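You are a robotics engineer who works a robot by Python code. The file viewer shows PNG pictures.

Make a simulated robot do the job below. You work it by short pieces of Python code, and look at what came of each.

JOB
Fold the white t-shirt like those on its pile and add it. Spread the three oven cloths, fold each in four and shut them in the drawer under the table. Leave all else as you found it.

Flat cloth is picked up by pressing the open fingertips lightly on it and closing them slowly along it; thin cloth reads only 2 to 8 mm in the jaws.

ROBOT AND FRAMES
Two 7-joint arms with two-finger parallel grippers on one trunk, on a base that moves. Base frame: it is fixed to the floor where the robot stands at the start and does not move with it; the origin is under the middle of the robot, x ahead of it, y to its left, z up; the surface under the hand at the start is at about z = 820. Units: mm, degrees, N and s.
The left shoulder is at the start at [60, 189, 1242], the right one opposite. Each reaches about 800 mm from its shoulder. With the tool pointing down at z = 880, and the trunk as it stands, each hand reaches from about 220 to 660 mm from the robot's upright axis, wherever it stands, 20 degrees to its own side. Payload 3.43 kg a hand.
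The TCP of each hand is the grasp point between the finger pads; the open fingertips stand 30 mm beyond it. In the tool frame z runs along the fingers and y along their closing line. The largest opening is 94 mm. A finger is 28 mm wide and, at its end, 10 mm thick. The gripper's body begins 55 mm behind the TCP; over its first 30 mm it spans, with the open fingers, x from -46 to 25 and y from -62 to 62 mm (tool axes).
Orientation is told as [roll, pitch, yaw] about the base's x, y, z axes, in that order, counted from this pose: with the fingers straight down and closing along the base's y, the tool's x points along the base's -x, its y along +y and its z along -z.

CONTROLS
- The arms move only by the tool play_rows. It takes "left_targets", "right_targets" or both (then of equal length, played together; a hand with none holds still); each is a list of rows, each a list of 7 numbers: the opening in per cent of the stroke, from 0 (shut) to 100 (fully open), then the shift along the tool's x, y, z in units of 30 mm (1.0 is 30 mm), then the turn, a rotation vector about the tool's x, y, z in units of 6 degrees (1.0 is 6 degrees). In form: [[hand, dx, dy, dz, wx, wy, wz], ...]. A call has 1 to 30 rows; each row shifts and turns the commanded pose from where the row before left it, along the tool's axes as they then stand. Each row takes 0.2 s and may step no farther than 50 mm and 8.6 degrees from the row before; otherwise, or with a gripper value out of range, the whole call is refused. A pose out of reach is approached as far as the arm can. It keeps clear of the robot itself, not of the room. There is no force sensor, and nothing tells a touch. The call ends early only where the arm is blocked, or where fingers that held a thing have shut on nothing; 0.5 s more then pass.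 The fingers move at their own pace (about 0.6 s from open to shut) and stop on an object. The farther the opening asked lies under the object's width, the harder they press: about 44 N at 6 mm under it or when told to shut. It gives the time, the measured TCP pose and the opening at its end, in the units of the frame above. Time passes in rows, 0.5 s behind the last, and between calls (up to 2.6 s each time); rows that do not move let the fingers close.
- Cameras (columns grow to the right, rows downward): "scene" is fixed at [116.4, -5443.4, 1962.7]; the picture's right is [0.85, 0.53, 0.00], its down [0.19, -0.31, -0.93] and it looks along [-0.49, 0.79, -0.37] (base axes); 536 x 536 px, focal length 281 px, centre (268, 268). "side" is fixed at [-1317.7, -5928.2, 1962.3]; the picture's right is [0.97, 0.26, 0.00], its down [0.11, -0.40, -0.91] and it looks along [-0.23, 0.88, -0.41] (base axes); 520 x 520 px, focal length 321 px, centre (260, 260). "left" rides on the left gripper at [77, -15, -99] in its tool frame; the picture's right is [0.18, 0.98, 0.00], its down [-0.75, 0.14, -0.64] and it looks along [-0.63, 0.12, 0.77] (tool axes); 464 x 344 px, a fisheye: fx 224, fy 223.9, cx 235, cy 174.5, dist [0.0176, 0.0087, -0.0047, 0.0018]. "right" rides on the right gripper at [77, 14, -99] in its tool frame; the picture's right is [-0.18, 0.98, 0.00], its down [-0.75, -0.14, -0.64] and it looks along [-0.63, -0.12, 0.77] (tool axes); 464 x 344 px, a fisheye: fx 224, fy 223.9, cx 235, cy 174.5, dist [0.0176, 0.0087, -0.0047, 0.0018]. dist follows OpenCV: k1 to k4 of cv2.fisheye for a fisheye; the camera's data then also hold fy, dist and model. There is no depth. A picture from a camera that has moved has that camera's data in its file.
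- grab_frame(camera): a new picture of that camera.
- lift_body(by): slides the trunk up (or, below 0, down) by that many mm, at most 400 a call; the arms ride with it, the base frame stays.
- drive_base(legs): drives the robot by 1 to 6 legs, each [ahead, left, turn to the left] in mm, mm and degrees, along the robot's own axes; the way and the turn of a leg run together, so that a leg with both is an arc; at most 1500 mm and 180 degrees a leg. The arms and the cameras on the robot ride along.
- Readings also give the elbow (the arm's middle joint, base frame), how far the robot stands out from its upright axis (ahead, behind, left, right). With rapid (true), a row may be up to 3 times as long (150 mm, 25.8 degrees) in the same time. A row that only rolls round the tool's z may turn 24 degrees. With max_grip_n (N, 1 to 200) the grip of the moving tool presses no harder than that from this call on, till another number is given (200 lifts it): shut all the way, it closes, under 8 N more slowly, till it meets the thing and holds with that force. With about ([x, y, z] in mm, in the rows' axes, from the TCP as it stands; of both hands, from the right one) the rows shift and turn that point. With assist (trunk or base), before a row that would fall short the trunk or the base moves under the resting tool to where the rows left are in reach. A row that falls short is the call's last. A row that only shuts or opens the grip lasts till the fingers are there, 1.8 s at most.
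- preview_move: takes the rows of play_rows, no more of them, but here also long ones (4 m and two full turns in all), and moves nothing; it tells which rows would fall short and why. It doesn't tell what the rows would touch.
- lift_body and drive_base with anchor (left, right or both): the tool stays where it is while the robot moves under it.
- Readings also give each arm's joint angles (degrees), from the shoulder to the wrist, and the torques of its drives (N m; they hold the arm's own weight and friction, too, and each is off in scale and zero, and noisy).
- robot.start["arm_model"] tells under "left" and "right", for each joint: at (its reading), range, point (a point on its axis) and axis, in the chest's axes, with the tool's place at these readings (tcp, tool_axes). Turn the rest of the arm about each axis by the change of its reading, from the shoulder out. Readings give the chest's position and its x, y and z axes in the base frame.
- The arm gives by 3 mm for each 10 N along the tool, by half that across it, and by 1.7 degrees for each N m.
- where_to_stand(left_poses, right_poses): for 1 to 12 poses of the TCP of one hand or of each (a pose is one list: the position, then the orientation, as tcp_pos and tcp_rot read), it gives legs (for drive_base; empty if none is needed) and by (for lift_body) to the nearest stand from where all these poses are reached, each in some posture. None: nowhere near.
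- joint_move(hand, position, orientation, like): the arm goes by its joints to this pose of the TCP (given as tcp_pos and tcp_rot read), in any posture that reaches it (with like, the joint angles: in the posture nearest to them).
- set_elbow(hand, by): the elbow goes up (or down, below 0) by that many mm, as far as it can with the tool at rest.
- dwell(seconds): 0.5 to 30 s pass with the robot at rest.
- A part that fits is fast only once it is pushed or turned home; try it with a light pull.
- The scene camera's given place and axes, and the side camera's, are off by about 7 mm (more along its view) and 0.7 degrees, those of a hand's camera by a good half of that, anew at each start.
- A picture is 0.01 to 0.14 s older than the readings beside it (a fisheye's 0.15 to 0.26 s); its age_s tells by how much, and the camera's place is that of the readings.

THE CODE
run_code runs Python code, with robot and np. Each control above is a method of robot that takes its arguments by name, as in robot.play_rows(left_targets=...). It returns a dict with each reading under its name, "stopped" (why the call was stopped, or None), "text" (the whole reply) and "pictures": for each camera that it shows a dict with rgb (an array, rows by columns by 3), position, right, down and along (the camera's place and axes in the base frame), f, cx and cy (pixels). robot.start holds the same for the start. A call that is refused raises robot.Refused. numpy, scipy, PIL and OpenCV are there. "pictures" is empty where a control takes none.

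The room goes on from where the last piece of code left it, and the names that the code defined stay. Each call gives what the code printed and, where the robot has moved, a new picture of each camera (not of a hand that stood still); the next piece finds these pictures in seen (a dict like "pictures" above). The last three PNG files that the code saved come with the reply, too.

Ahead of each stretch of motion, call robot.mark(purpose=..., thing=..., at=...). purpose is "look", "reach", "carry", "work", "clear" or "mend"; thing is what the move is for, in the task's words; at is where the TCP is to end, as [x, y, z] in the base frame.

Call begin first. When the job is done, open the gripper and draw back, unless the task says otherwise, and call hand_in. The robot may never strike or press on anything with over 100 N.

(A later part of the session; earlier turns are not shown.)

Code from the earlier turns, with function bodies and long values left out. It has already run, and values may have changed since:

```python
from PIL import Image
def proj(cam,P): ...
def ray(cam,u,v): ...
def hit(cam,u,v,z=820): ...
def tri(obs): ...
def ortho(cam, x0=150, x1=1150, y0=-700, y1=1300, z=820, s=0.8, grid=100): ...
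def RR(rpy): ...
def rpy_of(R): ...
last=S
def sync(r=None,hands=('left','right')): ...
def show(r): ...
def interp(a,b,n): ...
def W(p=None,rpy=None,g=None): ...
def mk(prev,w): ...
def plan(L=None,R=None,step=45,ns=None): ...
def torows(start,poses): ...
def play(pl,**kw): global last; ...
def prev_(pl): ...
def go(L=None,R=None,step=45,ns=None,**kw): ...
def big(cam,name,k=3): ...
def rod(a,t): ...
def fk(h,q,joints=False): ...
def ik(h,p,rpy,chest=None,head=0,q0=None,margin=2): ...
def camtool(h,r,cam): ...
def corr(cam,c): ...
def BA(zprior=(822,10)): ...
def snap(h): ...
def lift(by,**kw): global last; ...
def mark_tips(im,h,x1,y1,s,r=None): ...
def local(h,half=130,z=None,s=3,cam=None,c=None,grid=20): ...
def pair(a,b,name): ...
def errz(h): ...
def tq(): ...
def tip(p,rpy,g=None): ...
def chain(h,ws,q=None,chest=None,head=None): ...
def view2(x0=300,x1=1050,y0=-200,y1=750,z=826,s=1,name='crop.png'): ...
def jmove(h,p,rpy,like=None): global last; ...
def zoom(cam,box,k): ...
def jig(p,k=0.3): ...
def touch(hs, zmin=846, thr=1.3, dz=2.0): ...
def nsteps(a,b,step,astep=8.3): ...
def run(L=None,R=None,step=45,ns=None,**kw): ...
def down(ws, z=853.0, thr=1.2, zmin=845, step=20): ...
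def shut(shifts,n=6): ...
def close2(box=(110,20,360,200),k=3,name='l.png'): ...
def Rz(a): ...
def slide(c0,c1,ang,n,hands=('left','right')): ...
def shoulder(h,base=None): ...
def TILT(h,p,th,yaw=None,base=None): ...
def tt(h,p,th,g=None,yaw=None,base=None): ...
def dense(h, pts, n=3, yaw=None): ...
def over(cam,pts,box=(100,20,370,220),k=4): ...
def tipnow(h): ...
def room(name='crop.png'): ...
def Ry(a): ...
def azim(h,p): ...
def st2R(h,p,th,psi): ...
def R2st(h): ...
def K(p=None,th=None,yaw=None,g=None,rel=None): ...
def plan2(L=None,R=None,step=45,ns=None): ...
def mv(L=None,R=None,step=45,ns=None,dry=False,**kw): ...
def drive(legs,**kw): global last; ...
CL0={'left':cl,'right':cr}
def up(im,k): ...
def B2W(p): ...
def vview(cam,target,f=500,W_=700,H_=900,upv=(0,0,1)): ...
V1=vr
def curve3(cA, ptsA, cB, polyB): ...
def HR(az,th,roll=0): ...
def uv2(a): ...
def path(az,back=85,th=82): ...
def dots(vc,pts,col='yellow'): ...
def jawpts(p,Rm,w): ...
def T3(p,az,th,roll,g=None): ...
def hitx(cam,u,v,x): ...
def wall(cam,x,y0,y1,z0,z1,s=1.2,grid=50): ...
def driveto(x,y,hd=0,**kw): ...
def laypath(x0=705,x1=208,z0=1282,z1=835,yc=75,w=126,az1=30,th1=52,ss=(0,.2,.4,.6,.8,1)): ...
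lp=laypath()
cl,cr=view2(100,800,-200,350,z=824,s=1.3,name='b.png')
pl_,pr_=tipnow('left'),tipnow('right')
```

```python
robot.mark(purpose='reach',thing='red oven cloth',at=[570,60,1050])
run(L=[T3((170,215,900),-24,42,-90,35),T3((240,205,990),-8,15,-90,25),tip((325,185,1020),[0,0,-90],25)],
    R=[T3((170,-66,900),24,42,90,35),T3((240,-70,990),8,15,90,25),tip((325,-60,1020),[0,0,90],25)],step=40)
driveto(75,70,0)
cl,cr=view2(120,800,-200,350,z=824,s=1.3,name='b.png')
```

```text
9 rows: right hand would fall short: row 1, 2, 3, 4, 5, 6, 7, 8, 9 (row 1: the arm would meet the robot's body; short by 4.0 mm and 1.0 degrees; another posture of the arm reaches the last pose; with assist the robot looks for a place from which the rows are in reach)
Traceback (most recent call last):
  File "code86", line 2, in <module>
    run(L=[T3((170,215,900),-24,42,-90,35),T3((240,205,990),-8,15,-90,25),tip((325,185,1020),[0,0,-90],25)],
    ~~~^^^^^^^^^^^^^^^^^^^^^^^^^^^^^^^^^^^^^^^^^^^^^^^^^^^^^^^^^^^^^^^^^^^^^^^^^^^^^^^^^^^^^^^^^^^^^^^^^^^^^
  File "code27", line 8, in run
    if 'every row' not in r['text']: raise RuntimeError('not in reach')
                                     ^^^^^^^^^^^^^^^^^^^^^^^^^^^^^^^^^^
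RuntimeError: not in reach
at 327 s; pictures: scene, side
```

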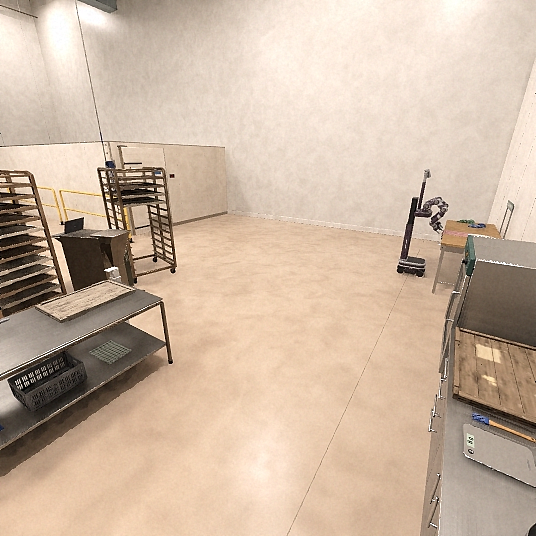

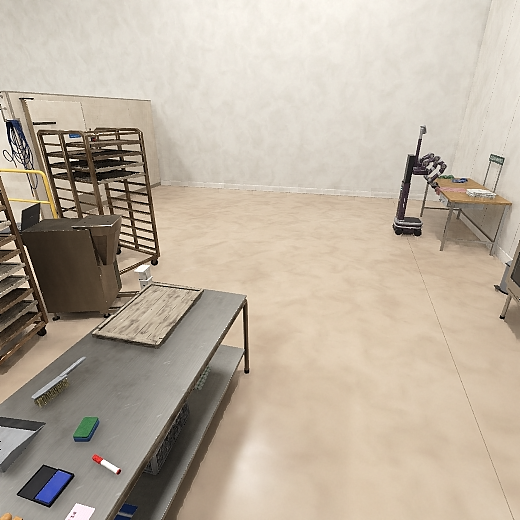

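```python
run(L=[T3((182,202,862),-24,38,-90,30),T3((250,200,960),-8,15,-90,25),tip((325,185,1020),[0,0,-90],25)],
    R=[T3((182,-53,862),24,38,90,30),T3((250,-62,960),8,15,90,25),tip((325,-60,1020),[0,0,90],25)],step=40)
driveto(75,70,0)
cl,cr=view2(120,800,-200,350,z=824,s=1.3,name='b.png')
```

```text
9 rows: every row is in reach
t 330.7 stopped None base [-171.7, 77.3, 1.5] trunk [-816.0, 174.0]
  left [324.5, 184.6, 1050.6] [0.1, 0.1, -90.3] gap 25.1 err [-0.5 -0.4  0.6] q [-12.1, 43.8, 1.6, 94.5, -0.2, 39.8, -79.4]
  right [324.6, -60.4, 1050.8] [-0.2, 0.2, 90.2] gap 24.4 err [-0.4 -0.4  0.8] q [-5.3, 38.2, 9.3, 94.2, -0.3, 38.1, -83.3]
t 332.5 stopped None base [82.0, 69.6, -0.3] trunk [-813.0, 177.0]
  left [581.9, 161.6, 1049.4] [-0.1, 0.1, -92.0] gap 25.1 err [0. 0. 0.] q [-12.2, 43.2, 1.8, 95.4, -0.2, 39.3, -79.3]
  right [575.1, -83.4, 1049.2] [-0.1, 0.2, 88.5] gap 24.4 err [0. 0. 0.] q [-5.3, 37.6, 9.5, 94.9, -0.3, 37.7, -83.3]
at 332 s; pictures: scene, right, left, side, b.png
```

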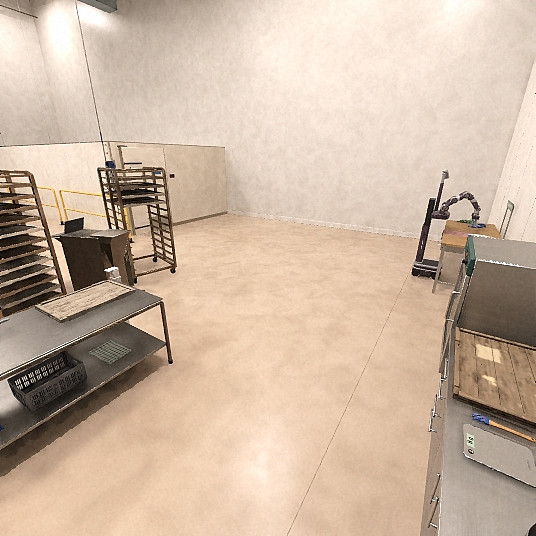

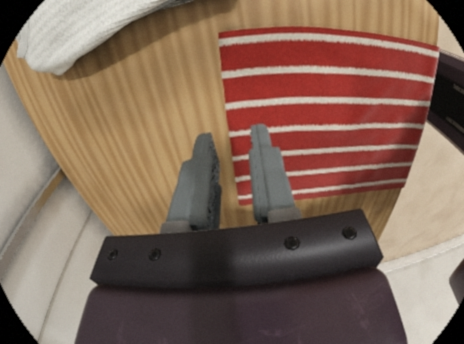

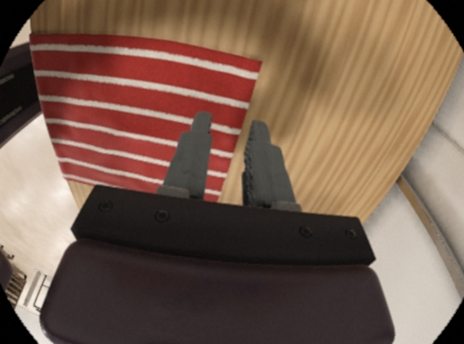

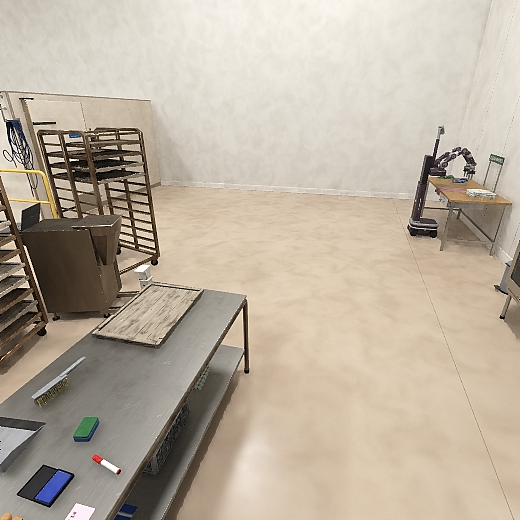

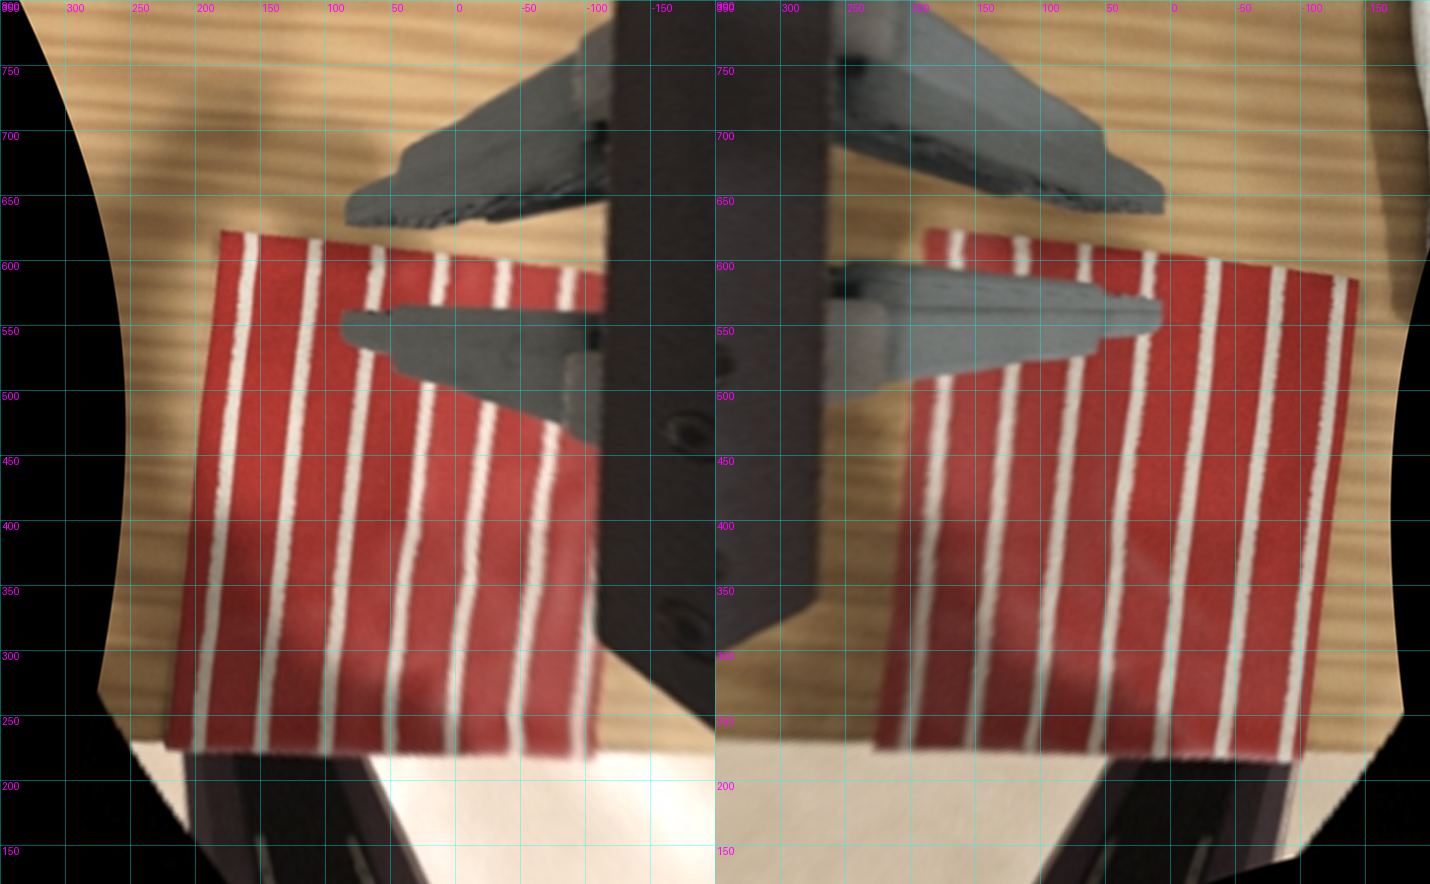

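```python
robot.mark(purpose='work',thing='red oven cloth',at=[635,60,853])
down({'left':((583,140),[0,0,-96],22),'right':((557,-100),[0,0,84],22)},z=853,thr=1.8,step=40)
play(slide(np.array([604,18.]),np.array([660,48.]),5.6,7))
cl,cr=view2(120,800,-200,350,z=824,s=1.3,name='b.png')
pair(up(cl['rgb'],2),up(cr['rgb'],2),'a.png')
```

```text
t 334.5 stopped None base [81.9, 69.6, -0.3] trunk [-813.0, 177.0]
  left [581.7, 140.1, 854.8] [0.0, 0.0, -95.9] gap 19.1 err [-1.3  0.1  1.8] q [-14.6, 70.2, 7.9, 77.6, -0.1, 24.2, -80.9]
  right [555.9, -100.1, 855.9] [-0.4, 0.0, 84.0] gap 18.4 err [-1.1 -0.1  2.9] q [-3.1, 61.5, 18.3, 83.1, -0.3, 16.6, -81.0]
t 335.4 stopped None base [81.9, 69.6, -0.3] trunk [-813.0, 177.0]
  left [581.6, 140.0, 854.5] [0.4, 0.0, -95.9] gap 19.0 err [-1.4  0.   4. ] q [-14.7, 70.1, 8.1, 77.7, -0.3, 23.6, -80.7]
  right [556.0, -100.1, 855.9] [-0.2, -0.1, 84.1] gap 18.4 err [-1.  -0.1  2.9] q [-3.1, 61.8, 18.1, 82.7, 0.1, 17.1, -81.4]
t 337.6 stopped None base [82.0, 69.6, -0.3] trunk [-813.0, 177.0]
  left [626.2, 167.1, 854.7] [0.5, -0.1, -90.4] gap 21.0 err [-1.  -0.3  4.2] q [-10.2, 76.5, 3.9, 67.2, 0.1, 31.8, -80.0]
  right [622.1, -73.9, 856.6] [-0.1, 0.0, 89.8] gap 21.0 err [-2.6  0.1  3.6] q [-5.8, 72.6, 10.0, 65.9, -0.1, 31.4, -84.2]
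at 338 s; pictures: scene, right, left, side, b.png, a.png
```

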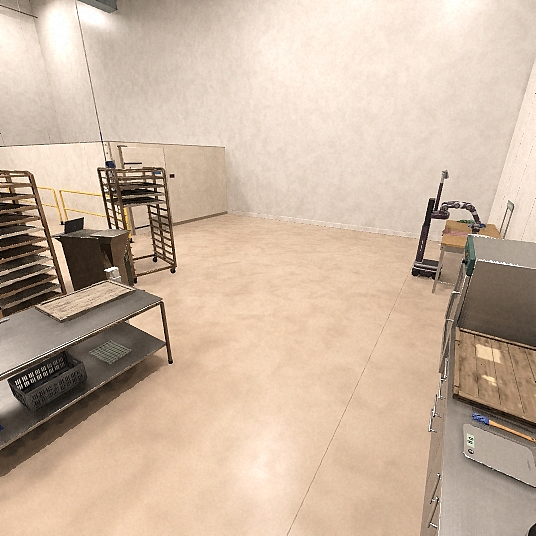

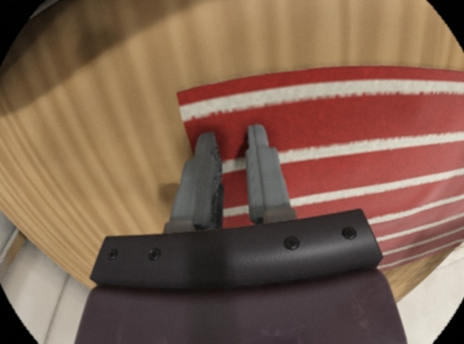

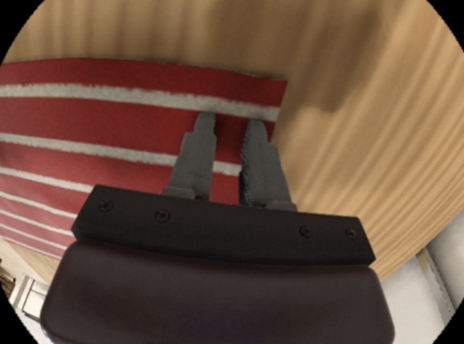

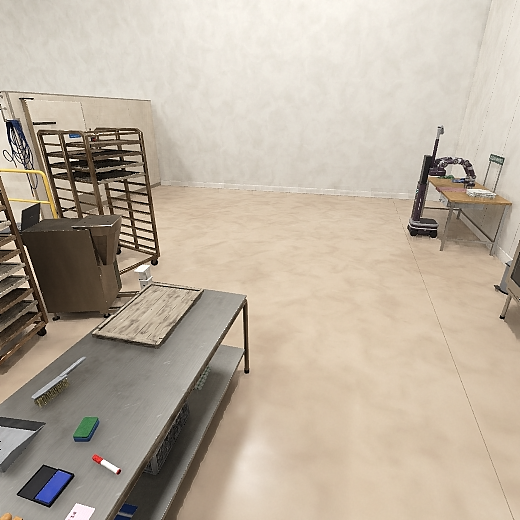

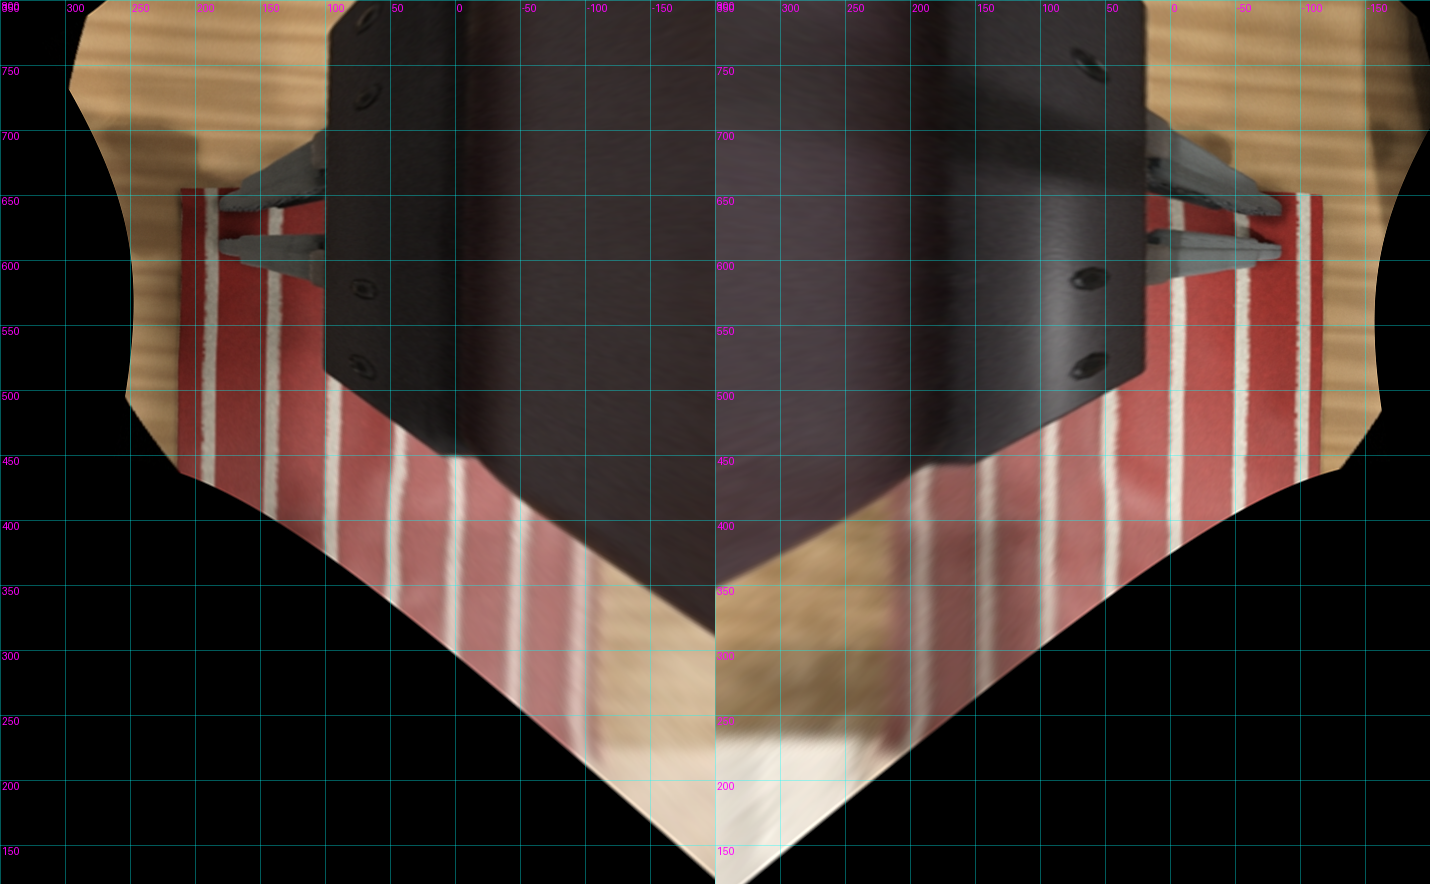

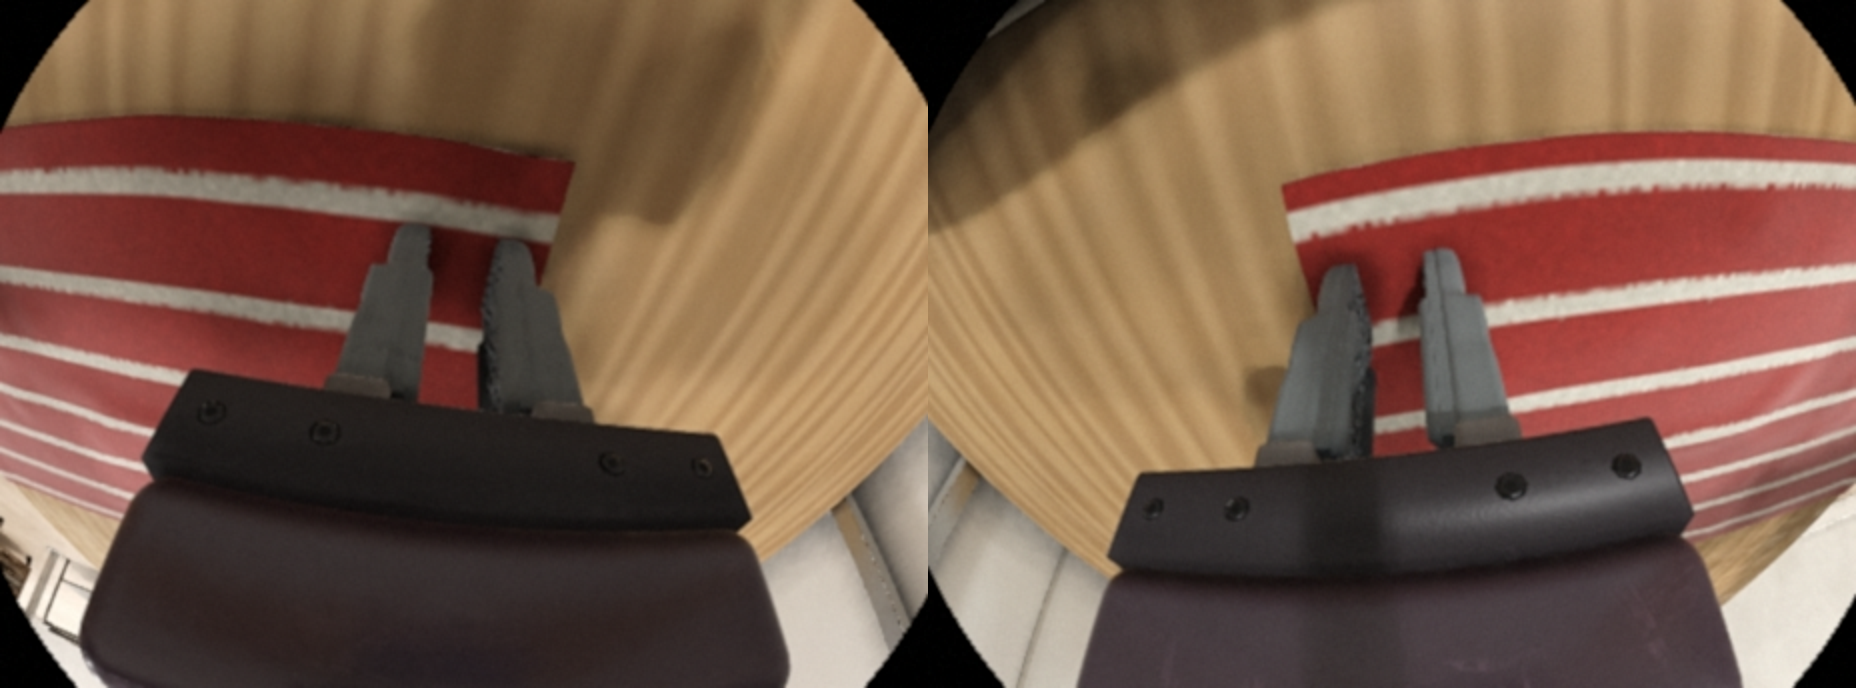

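```python
def cam_at(h,cam,p,rpy):
    p0=np.array(last[h+'_tcp_pos']);Ra=RR(last[h+'_tcp_rot']);Rb=RR(rpy);M=Rb@Ra.T;o=dict(cam)
    o['position']=np.array(p)+M@(cam['position']-p0)
    for k in('right','down','along'):o[k]=M@cam[k]
    return o
a=cam_at('left',cl,[146.9,213.6,853.7],[51.9,-0.2,-119.9]);b=cam_at('right',cr,[146.9,-64.5,853.3],[-52,-0.1,120.2])
def hity(cam,u,v,y):
    d=ray(cam,u,v);return cam['position']+d*(y-cam['position'][1])/d[1]
print(tri([(a,90+250/3,148/3),(b,90+(1400-930)/3,600/3)]))
for y in(222,228,234):print(np.round(hity(a,90+250/3,148/3,y)),np.round(hity(a,90+380/3,170/3,y)),np.round(hity(a,90+470/3,203/3,y)),np.round(hity(a,90+540/3,170/3,y)))
for y in(-106,-100,-94):print(np.round(hity(b,90+748/3,148/3,y)),np.round(hity(b,90+640/3,125/3,y)),np.round(hity(b,90+450/3,147/3,y)),np.round(hity(b,90+350/3,100/3,y)))
print(hit(a,90+450/3,50/3,821),hit(a,90+465/3,170/3,821),hit(b,90+440/3,10/3,821),hit(b,90+410/3,120/3,821))
room()
```

```text
(array([188.75448569, 230.86619742, 750.40615409]), [np.float64(11.20321292340028), np.float64(11.203212923400436)])
[208. 222. 740.] [214. 222. 789.] [213. 222. 819.] [233. 222. 826.]
[202. 228. 750.] [207. 228. 796.] [206. 228. 824.] [226. 228. 831.]
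[196. 234. 760.] [201. 234. 803.] [200. 234. 830.] [218. 234. 836.]
[ 170. -106.  743.] [ 187. -106.  769.] [ 195. -106.  819.] [ 220. -106.  825.]
[ 175. -100.  730.] [ 193. -100.  757.] [ 202. -100.  812.] [ 229. -100.  819.]
[180. -94. 716.] [199. -94. 746.] [209. -94. 805.] [238. -94. 812.]
[210.89052447 263.82766312 821.        ] [210.17957439 233.89562388 821.        ] [ 201.16940621 -132.6699476   821.        ] [ 204.72760474 -107.61494327  821.        ]
at 339 s; pictures: crop.png
```

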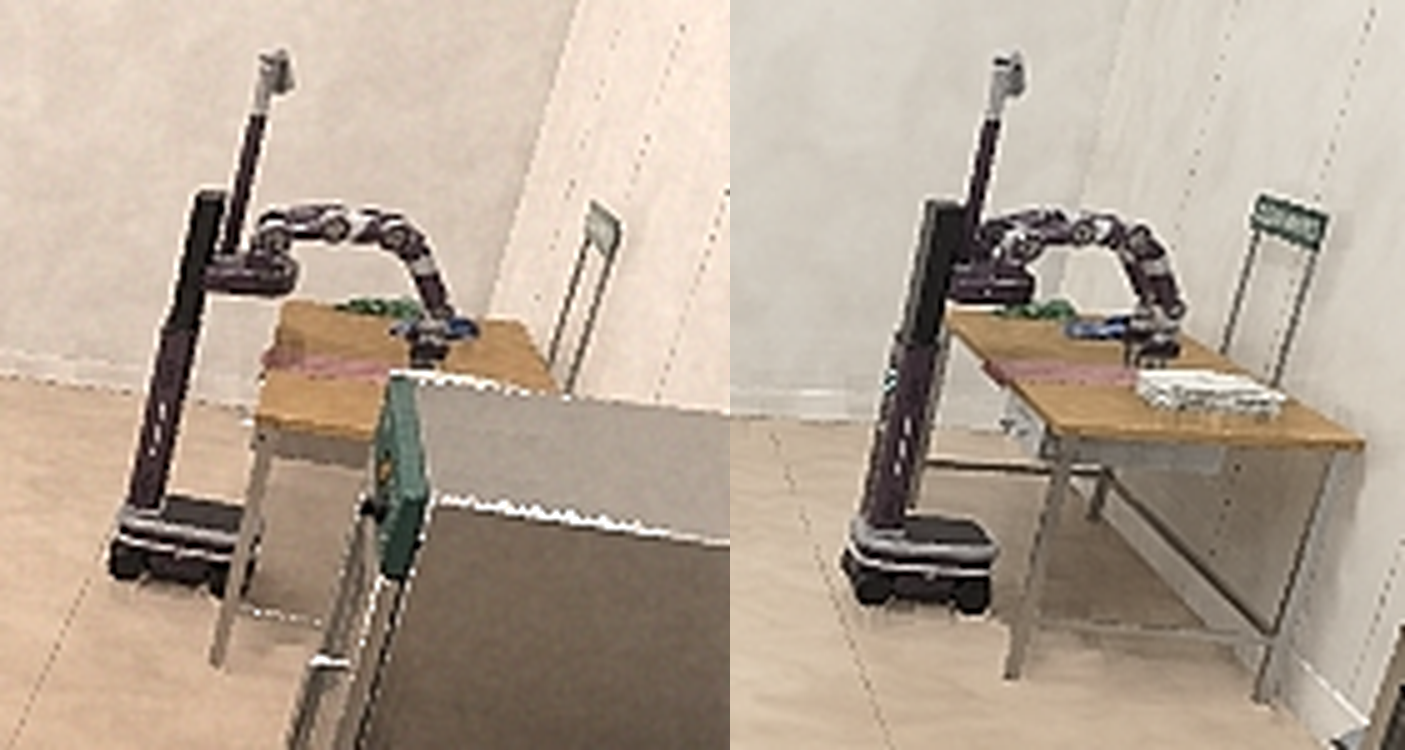

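```python
play(slide(np.array([654,48.]),np.array([668,48.]),0,2))
robot.mark(purpose='clear',thing='red oven cloth',at=[500,190,1090])
mv(L=[K(tipnow('left')+[-2,0,35],0,yaw=-90),K((520,215,1060),0,yaw=-45,g=40)],R=[K(tipnow('right')+[-2,0,35],0,yaw=90),K((520,-90,1060),0,yaw=45,g=40)],step=[20,45])
cl,cr=view2(120,800,-200,350,z=824,s=1.3,name='b.png')
pair(up(cl['rgb'],2),up(cr['rgb'],2),'a.png')
```

```text
t 339.9 stopped None base [81.9, 69.6, -0.3] trunk [-813.0, 177.0]
  left [639.2, 167.3, 854.6] [0.4, -0.1, -90.4] gap 21.0 err [-2.  -0.1  4.1] q [-9.9, 79.3, 2.1, 62.7, 0.0, 35.4, -80.2]
  right [636.8, -74.1, 856.8] [-0.1, 0.0, 89.8] gap 21.0 err [-1.9 -0.1  3.8] q [-5.6, 75.5, 7.9, 61.5, 0.0, 34.9, -84.5]
8 rows: every row is in reach
t 342.7 stopped None base [82.0, 69.6, -0.3] trunk [-813.0, 177.0]
  left [518.3, 215.0, 1090.2] [0.3, -0.1, -45.1] gap 37.4 err [-1.7  0.   0.2] q [-6.3, 26.4, 8.0, 109.4, -0.4, 35.8, -38.1]
  right [518.3, -89.8, 1091.1] [0.1, -0.1, 45.1] gap 37.7 err [-1.7  0.2  1.1] q [-4.8, 23.6, 13.6, 105.5, 0.2, 37.2, -40.8]
at 343 s; pictures: scene, right, left, side, b.png, a.png
```

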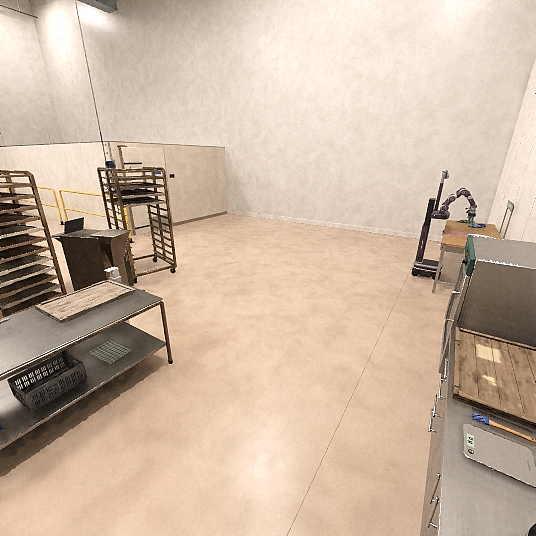

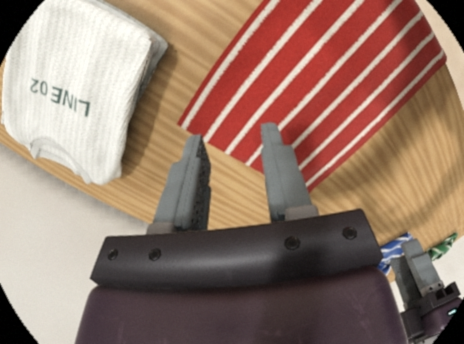

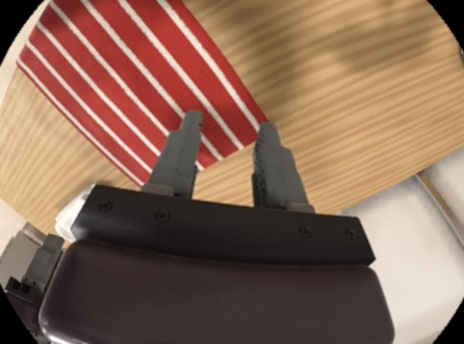

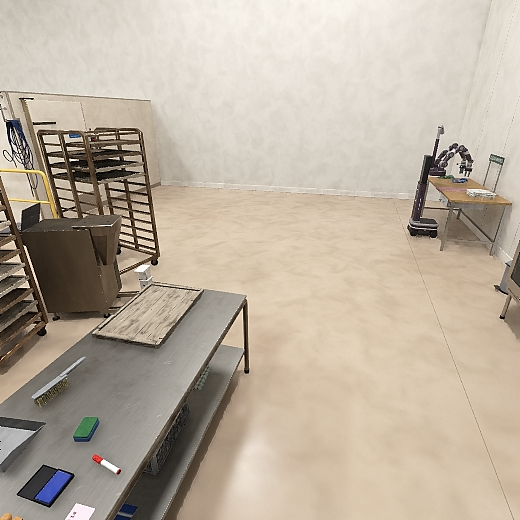

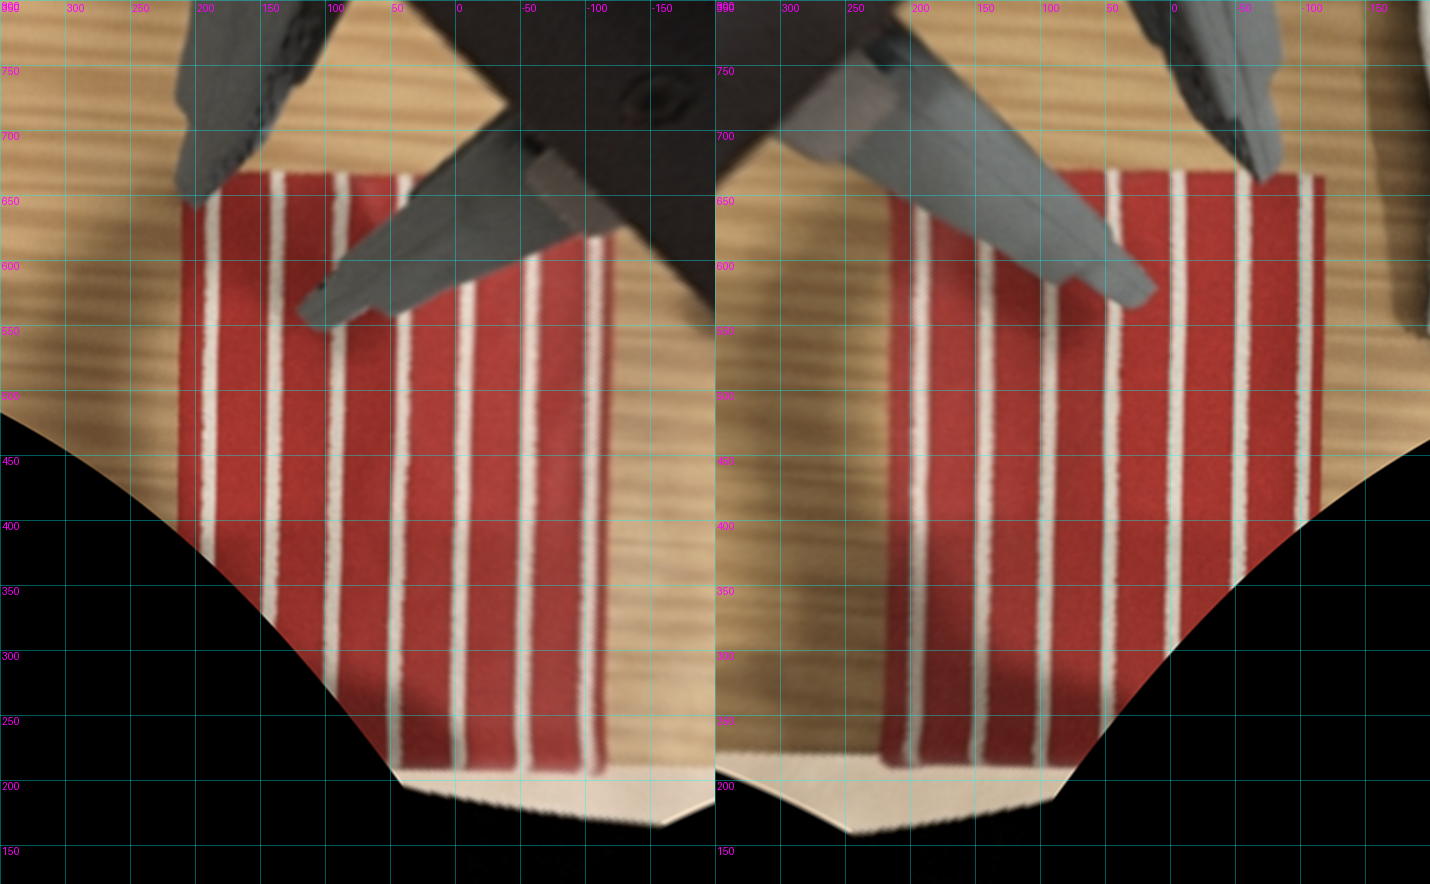

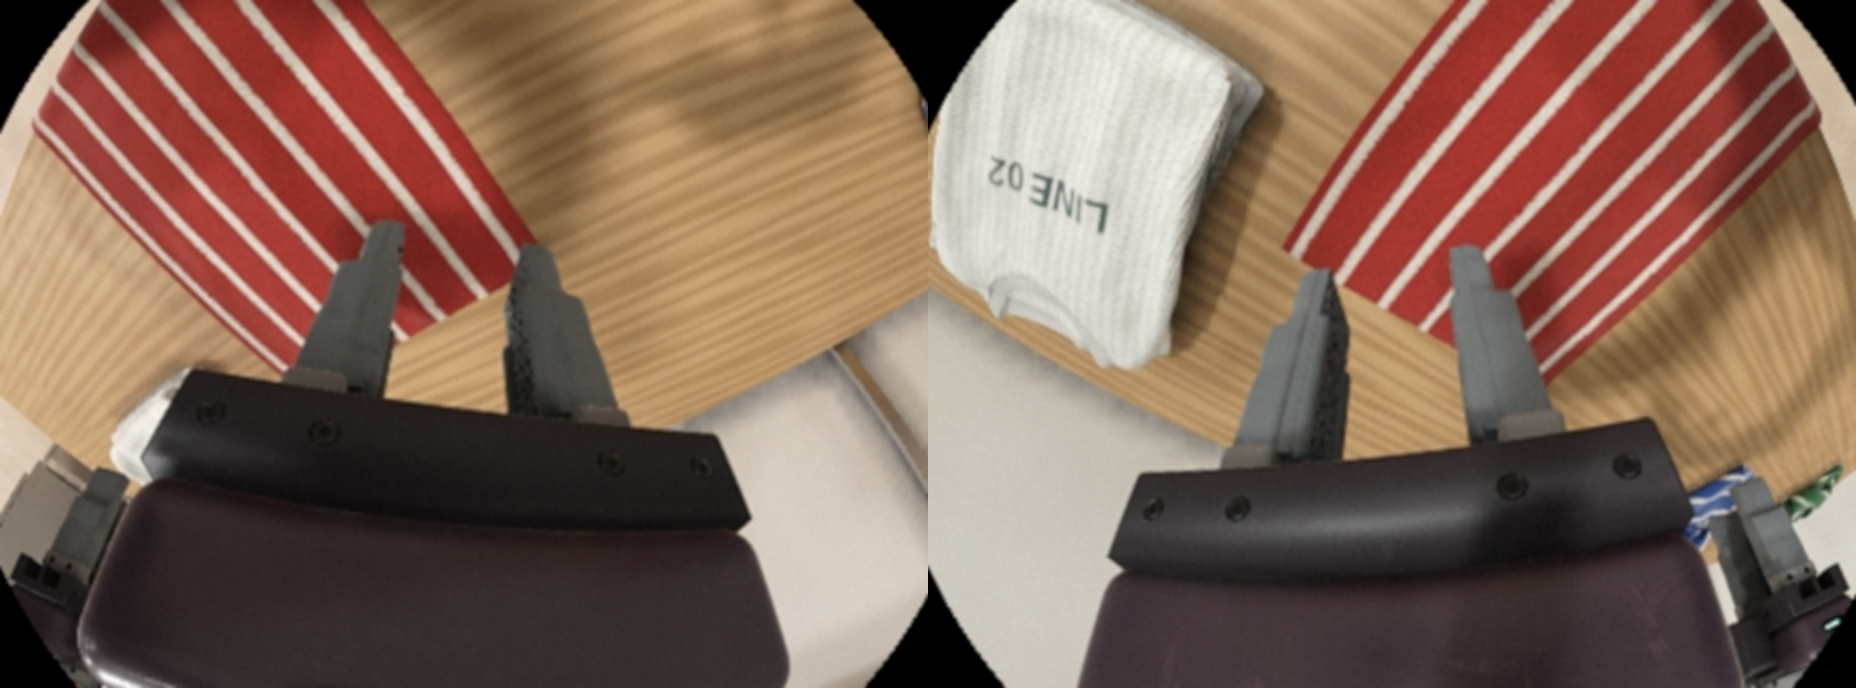

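```python
robot.mark(purpose='reach',thing='blue oven cloth',at=[660,940,1090])
driveto(222,795,0)
cl,cr=view2(480,980,600,1230,z=835,s=1.45,name='b.png')
pair(up(cl['rgb'],2),up(cr['rgb'],2),'a.png');CB=(cl,cr)
```

```text
t 347.2 stopped None base [216.4, 800.2, 0.6] trunk [-813.0, 177.0]
  left [653.4, 953.8, 1090.1] [0.1, -0.1, -43.9] gap 37.4 err [0. 0. 0.] q [-6.2, 26.5, 8.0, 109.3, -0.1, 36.0, -38.4]
  right [659.9, 649.2, 1091.0] [0.1, 0.0, 46.3] gap 37.7 err [0. 0. 0.] q [-4.8, 23.7, 13.6, 105.4, 0.2, 37.2, -40.8]
at 347 s; pictures: scene, right, left, side, b.png, a.png
```

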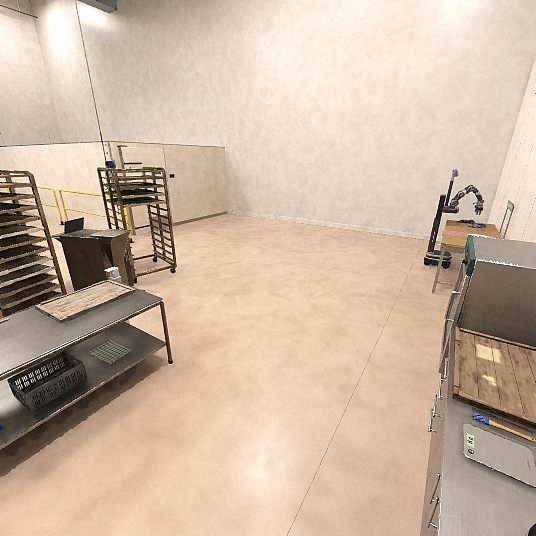

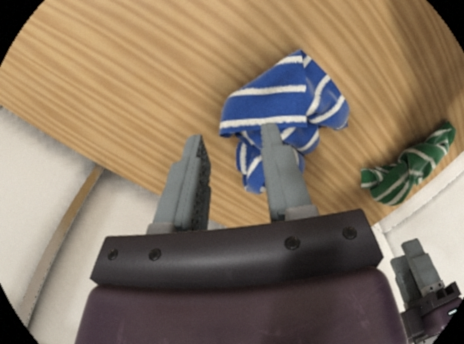

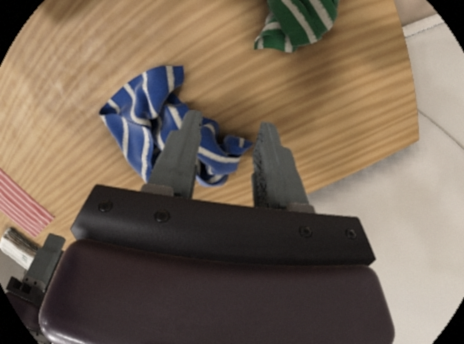

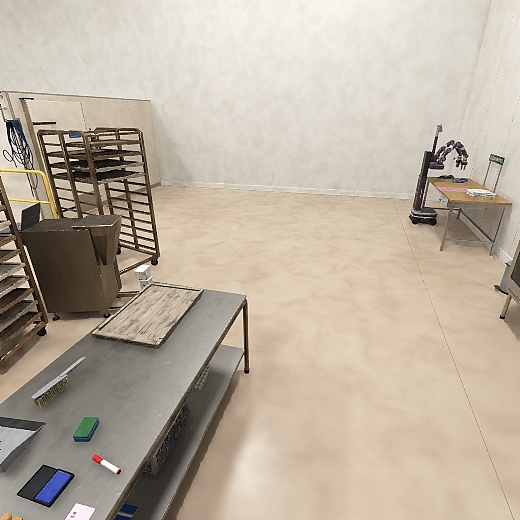

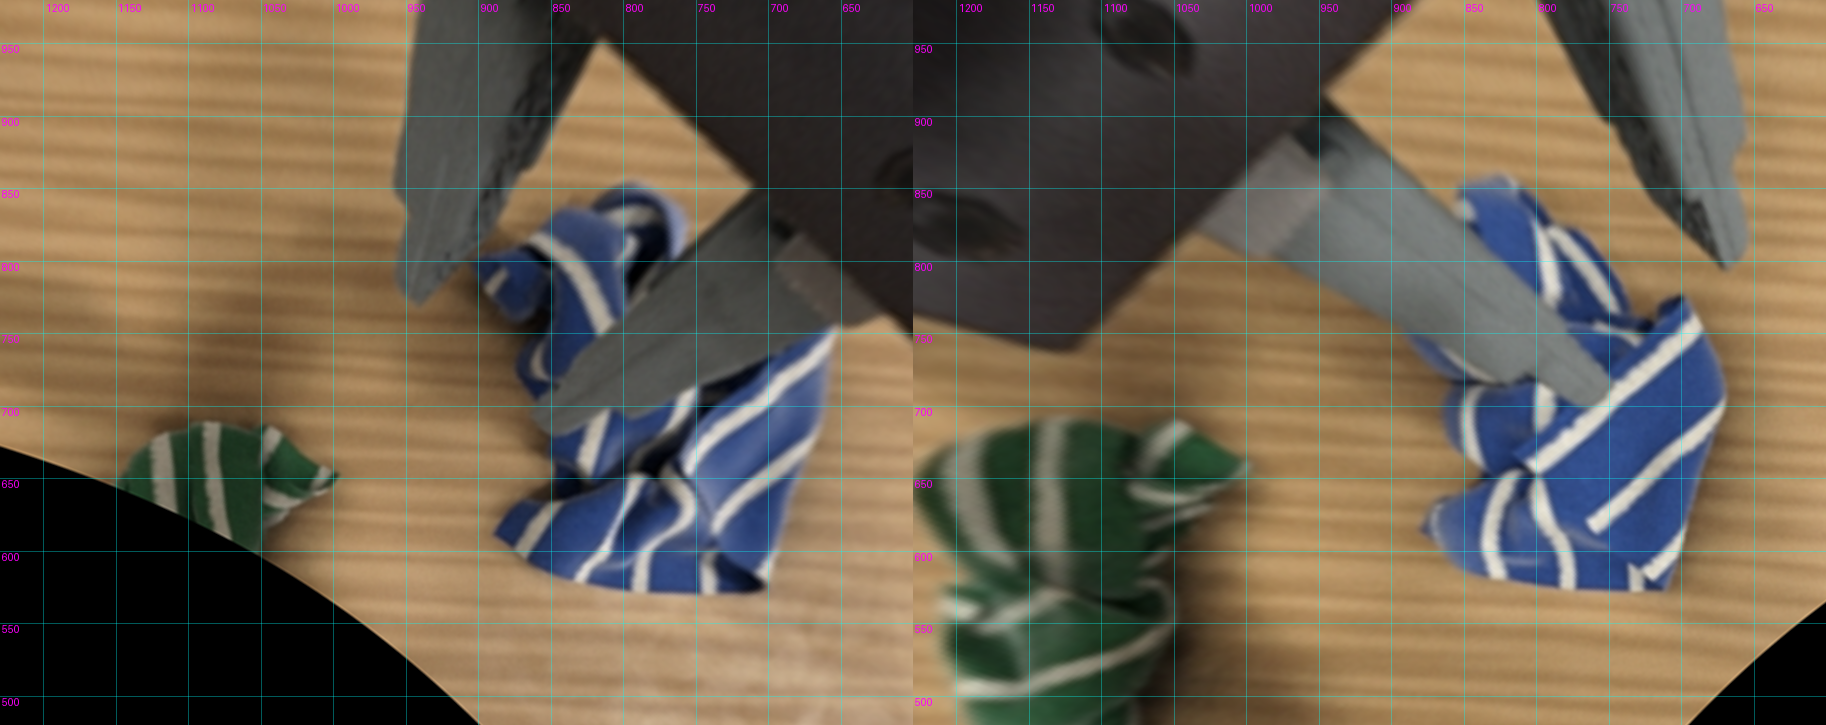

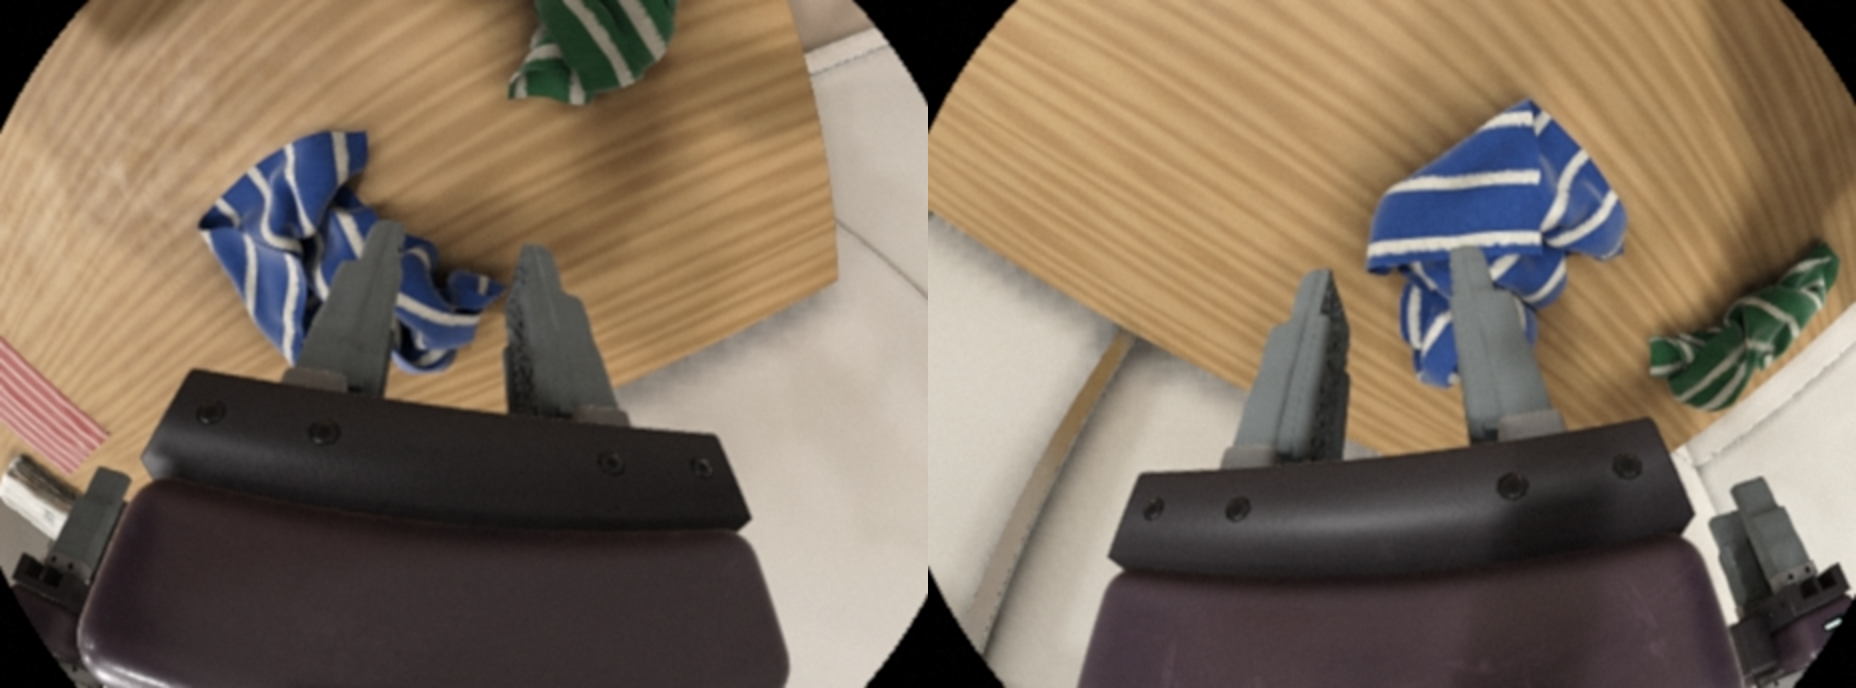

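```python
vl=vview(cl,(680,800,840),f=1100,W_=900,H_=900,upv=(1,0,0));vr=vview(cr,(680,780,840),f=1000,W_=900,H_=900,upv=(1,0,0))
pair(Image.fromarray(vl['rgb']),Image.fromarray(vr['rgb']),'a.png')
v0=vview(CL0[1],(680,780,840),f=1200,W_=900,H_=900,upv=(1,0,0));v1=vview(V1,(680,780,840),f=1200,W_=900,H_=900,upv=(1,0,0))
pair(Image.fromarray(v0['rgb']),Image.fromarray(v1['rgb']),'b.png')
```

```text
Traceback (most recent call last):
  File "code92", line 3, in <module>
    v0=vview(CL0[1],(680,780,840),f=1200,W_=900,H_=900,upv=(1,0,0));v1=vview(V1,(680,780,840),f=1200,W_=900,H_=900,upv=(1,0,0))
             ~~~^^^
KeyError: 1
at 347 s; pictures: a.png
```

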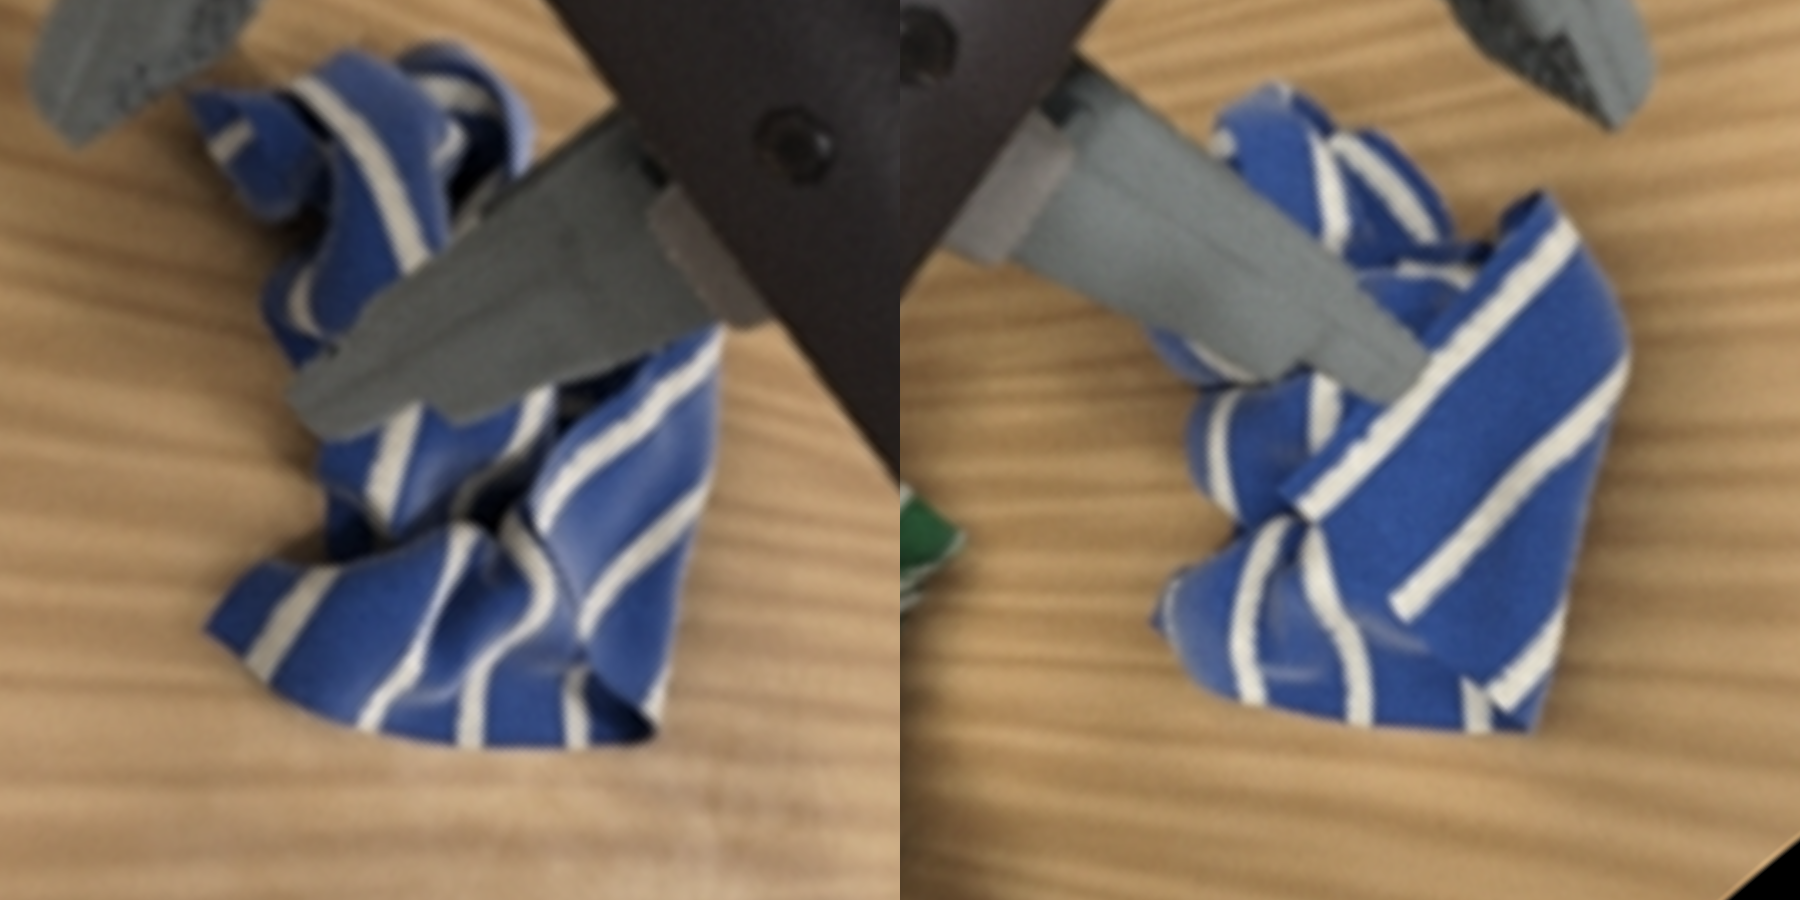

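```python
for n,l,r in [('A1',(205,629),(252,623)),('B',(531,497),(383,490)),('s7',(542,528),(407,514)),('s6',(587,632),(502,612)),('s5',(652,718),(600,702)),('s4',(575,745),(580,730)),('s3',(470,746),(460,724)),('s2',(368,727),(352,702)),('s1',(258,675),(272,640))]:
    p,e=tri([(vl,*l),(vr,*r)]);print(n,np.round(p),round(e[0],1))
print('stripe7');curve3(vr,[(430,492),(460,462),(490,430),(520,395),(570,335)],vl,[(542,528),(552,490),(580,460),(620,425),(670,388),(720,345)])
print('stripe6');curve3(vr,[(530,580),(570,535),(620,475),(680,415)],vl,[(587,632),(600,595),(630,560),(670,520),(708,488)])
print('stripe2');curve3(vr,[(345,670),(345,620),(358,570),(378,530)],vl,[(368,727),(390,690),(415,660),(430,610),(450,560),(465,528)])
print('stripe3');curve3(vr,[(458,680),(450,635),(425,590),(412,540)],vl,[(470,746),(475,680),(500,640),(540,610),(543,580),(525,545),(510,518)])
cb0=CL0['right'];v0=vview(cb0,(680,780,840),f=1300,W_=900,H_=900,upv=(0,0,1))
pair(Image.fromarray(v0['rgb']),Image.fromarray(vview(V1,(680,780,840),f=1200,W_=900,H_=900)['rgb']),'b.png')
```

```text
A1 [613. 886. 826.] 1.3
B [658. 789. 877.] 0.5
s7 [649. 781. 872.] 1.0
s6 [614. 751. 856.] 0.6
s5 [582. 717. 851.] 0.9
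s4 [572. 734. 824.] 0.8
s3 [573. 783. 825.] 0.9
s2 [580. 829. 832.] 1.0
s1 [602. 870. 833.] 4.9
stripe7
(430, 492) [549. 503.] [658. 774. 867.] 0.0
(460, 462) [564. 477.] [669. 764. 863.] 0.0
(490, 430) [589. 452.] [680. 752. 862.] 0.1
(520, 395) [619. 426.] [691. 739. 864.] 0.0
(570, 335) [673. 386.] [709. 717. 871.] 0.0
stripe6
(530, 580) [598. 600.] [626. 742. 852.] 0.1
(570, 535) [629. 561.] [641. 726. 851.] 0.1
(620, 475) [676. 515.] [660. 705. 856.] 0.0
(680, 415) [708. 488.] [677. 684. 853.] 3.1
stripe2
(345, 670) [395. 684.] [594. 824. 845.] 0.0
(345, 620) [425. 627.] [613. 818. 855.] 0.1
(358, 570) [445. 573.] [632. 812. 857.] 0.1
(378, 530) [464. 530.] [647. 803. 856.] 0.1
stripe3
(458, 680) [474. 695.] [590. 783. 828.] 0.1
(450, 635) [495. 648.] [607. 780. 839.] 0.0
(425, 590) [541. 602.] [623. 777. 865.] 0.0
(412, 540) [527. 549.] [641. 783. 865.] 0.0
at 347 s; pictures: b.png
```

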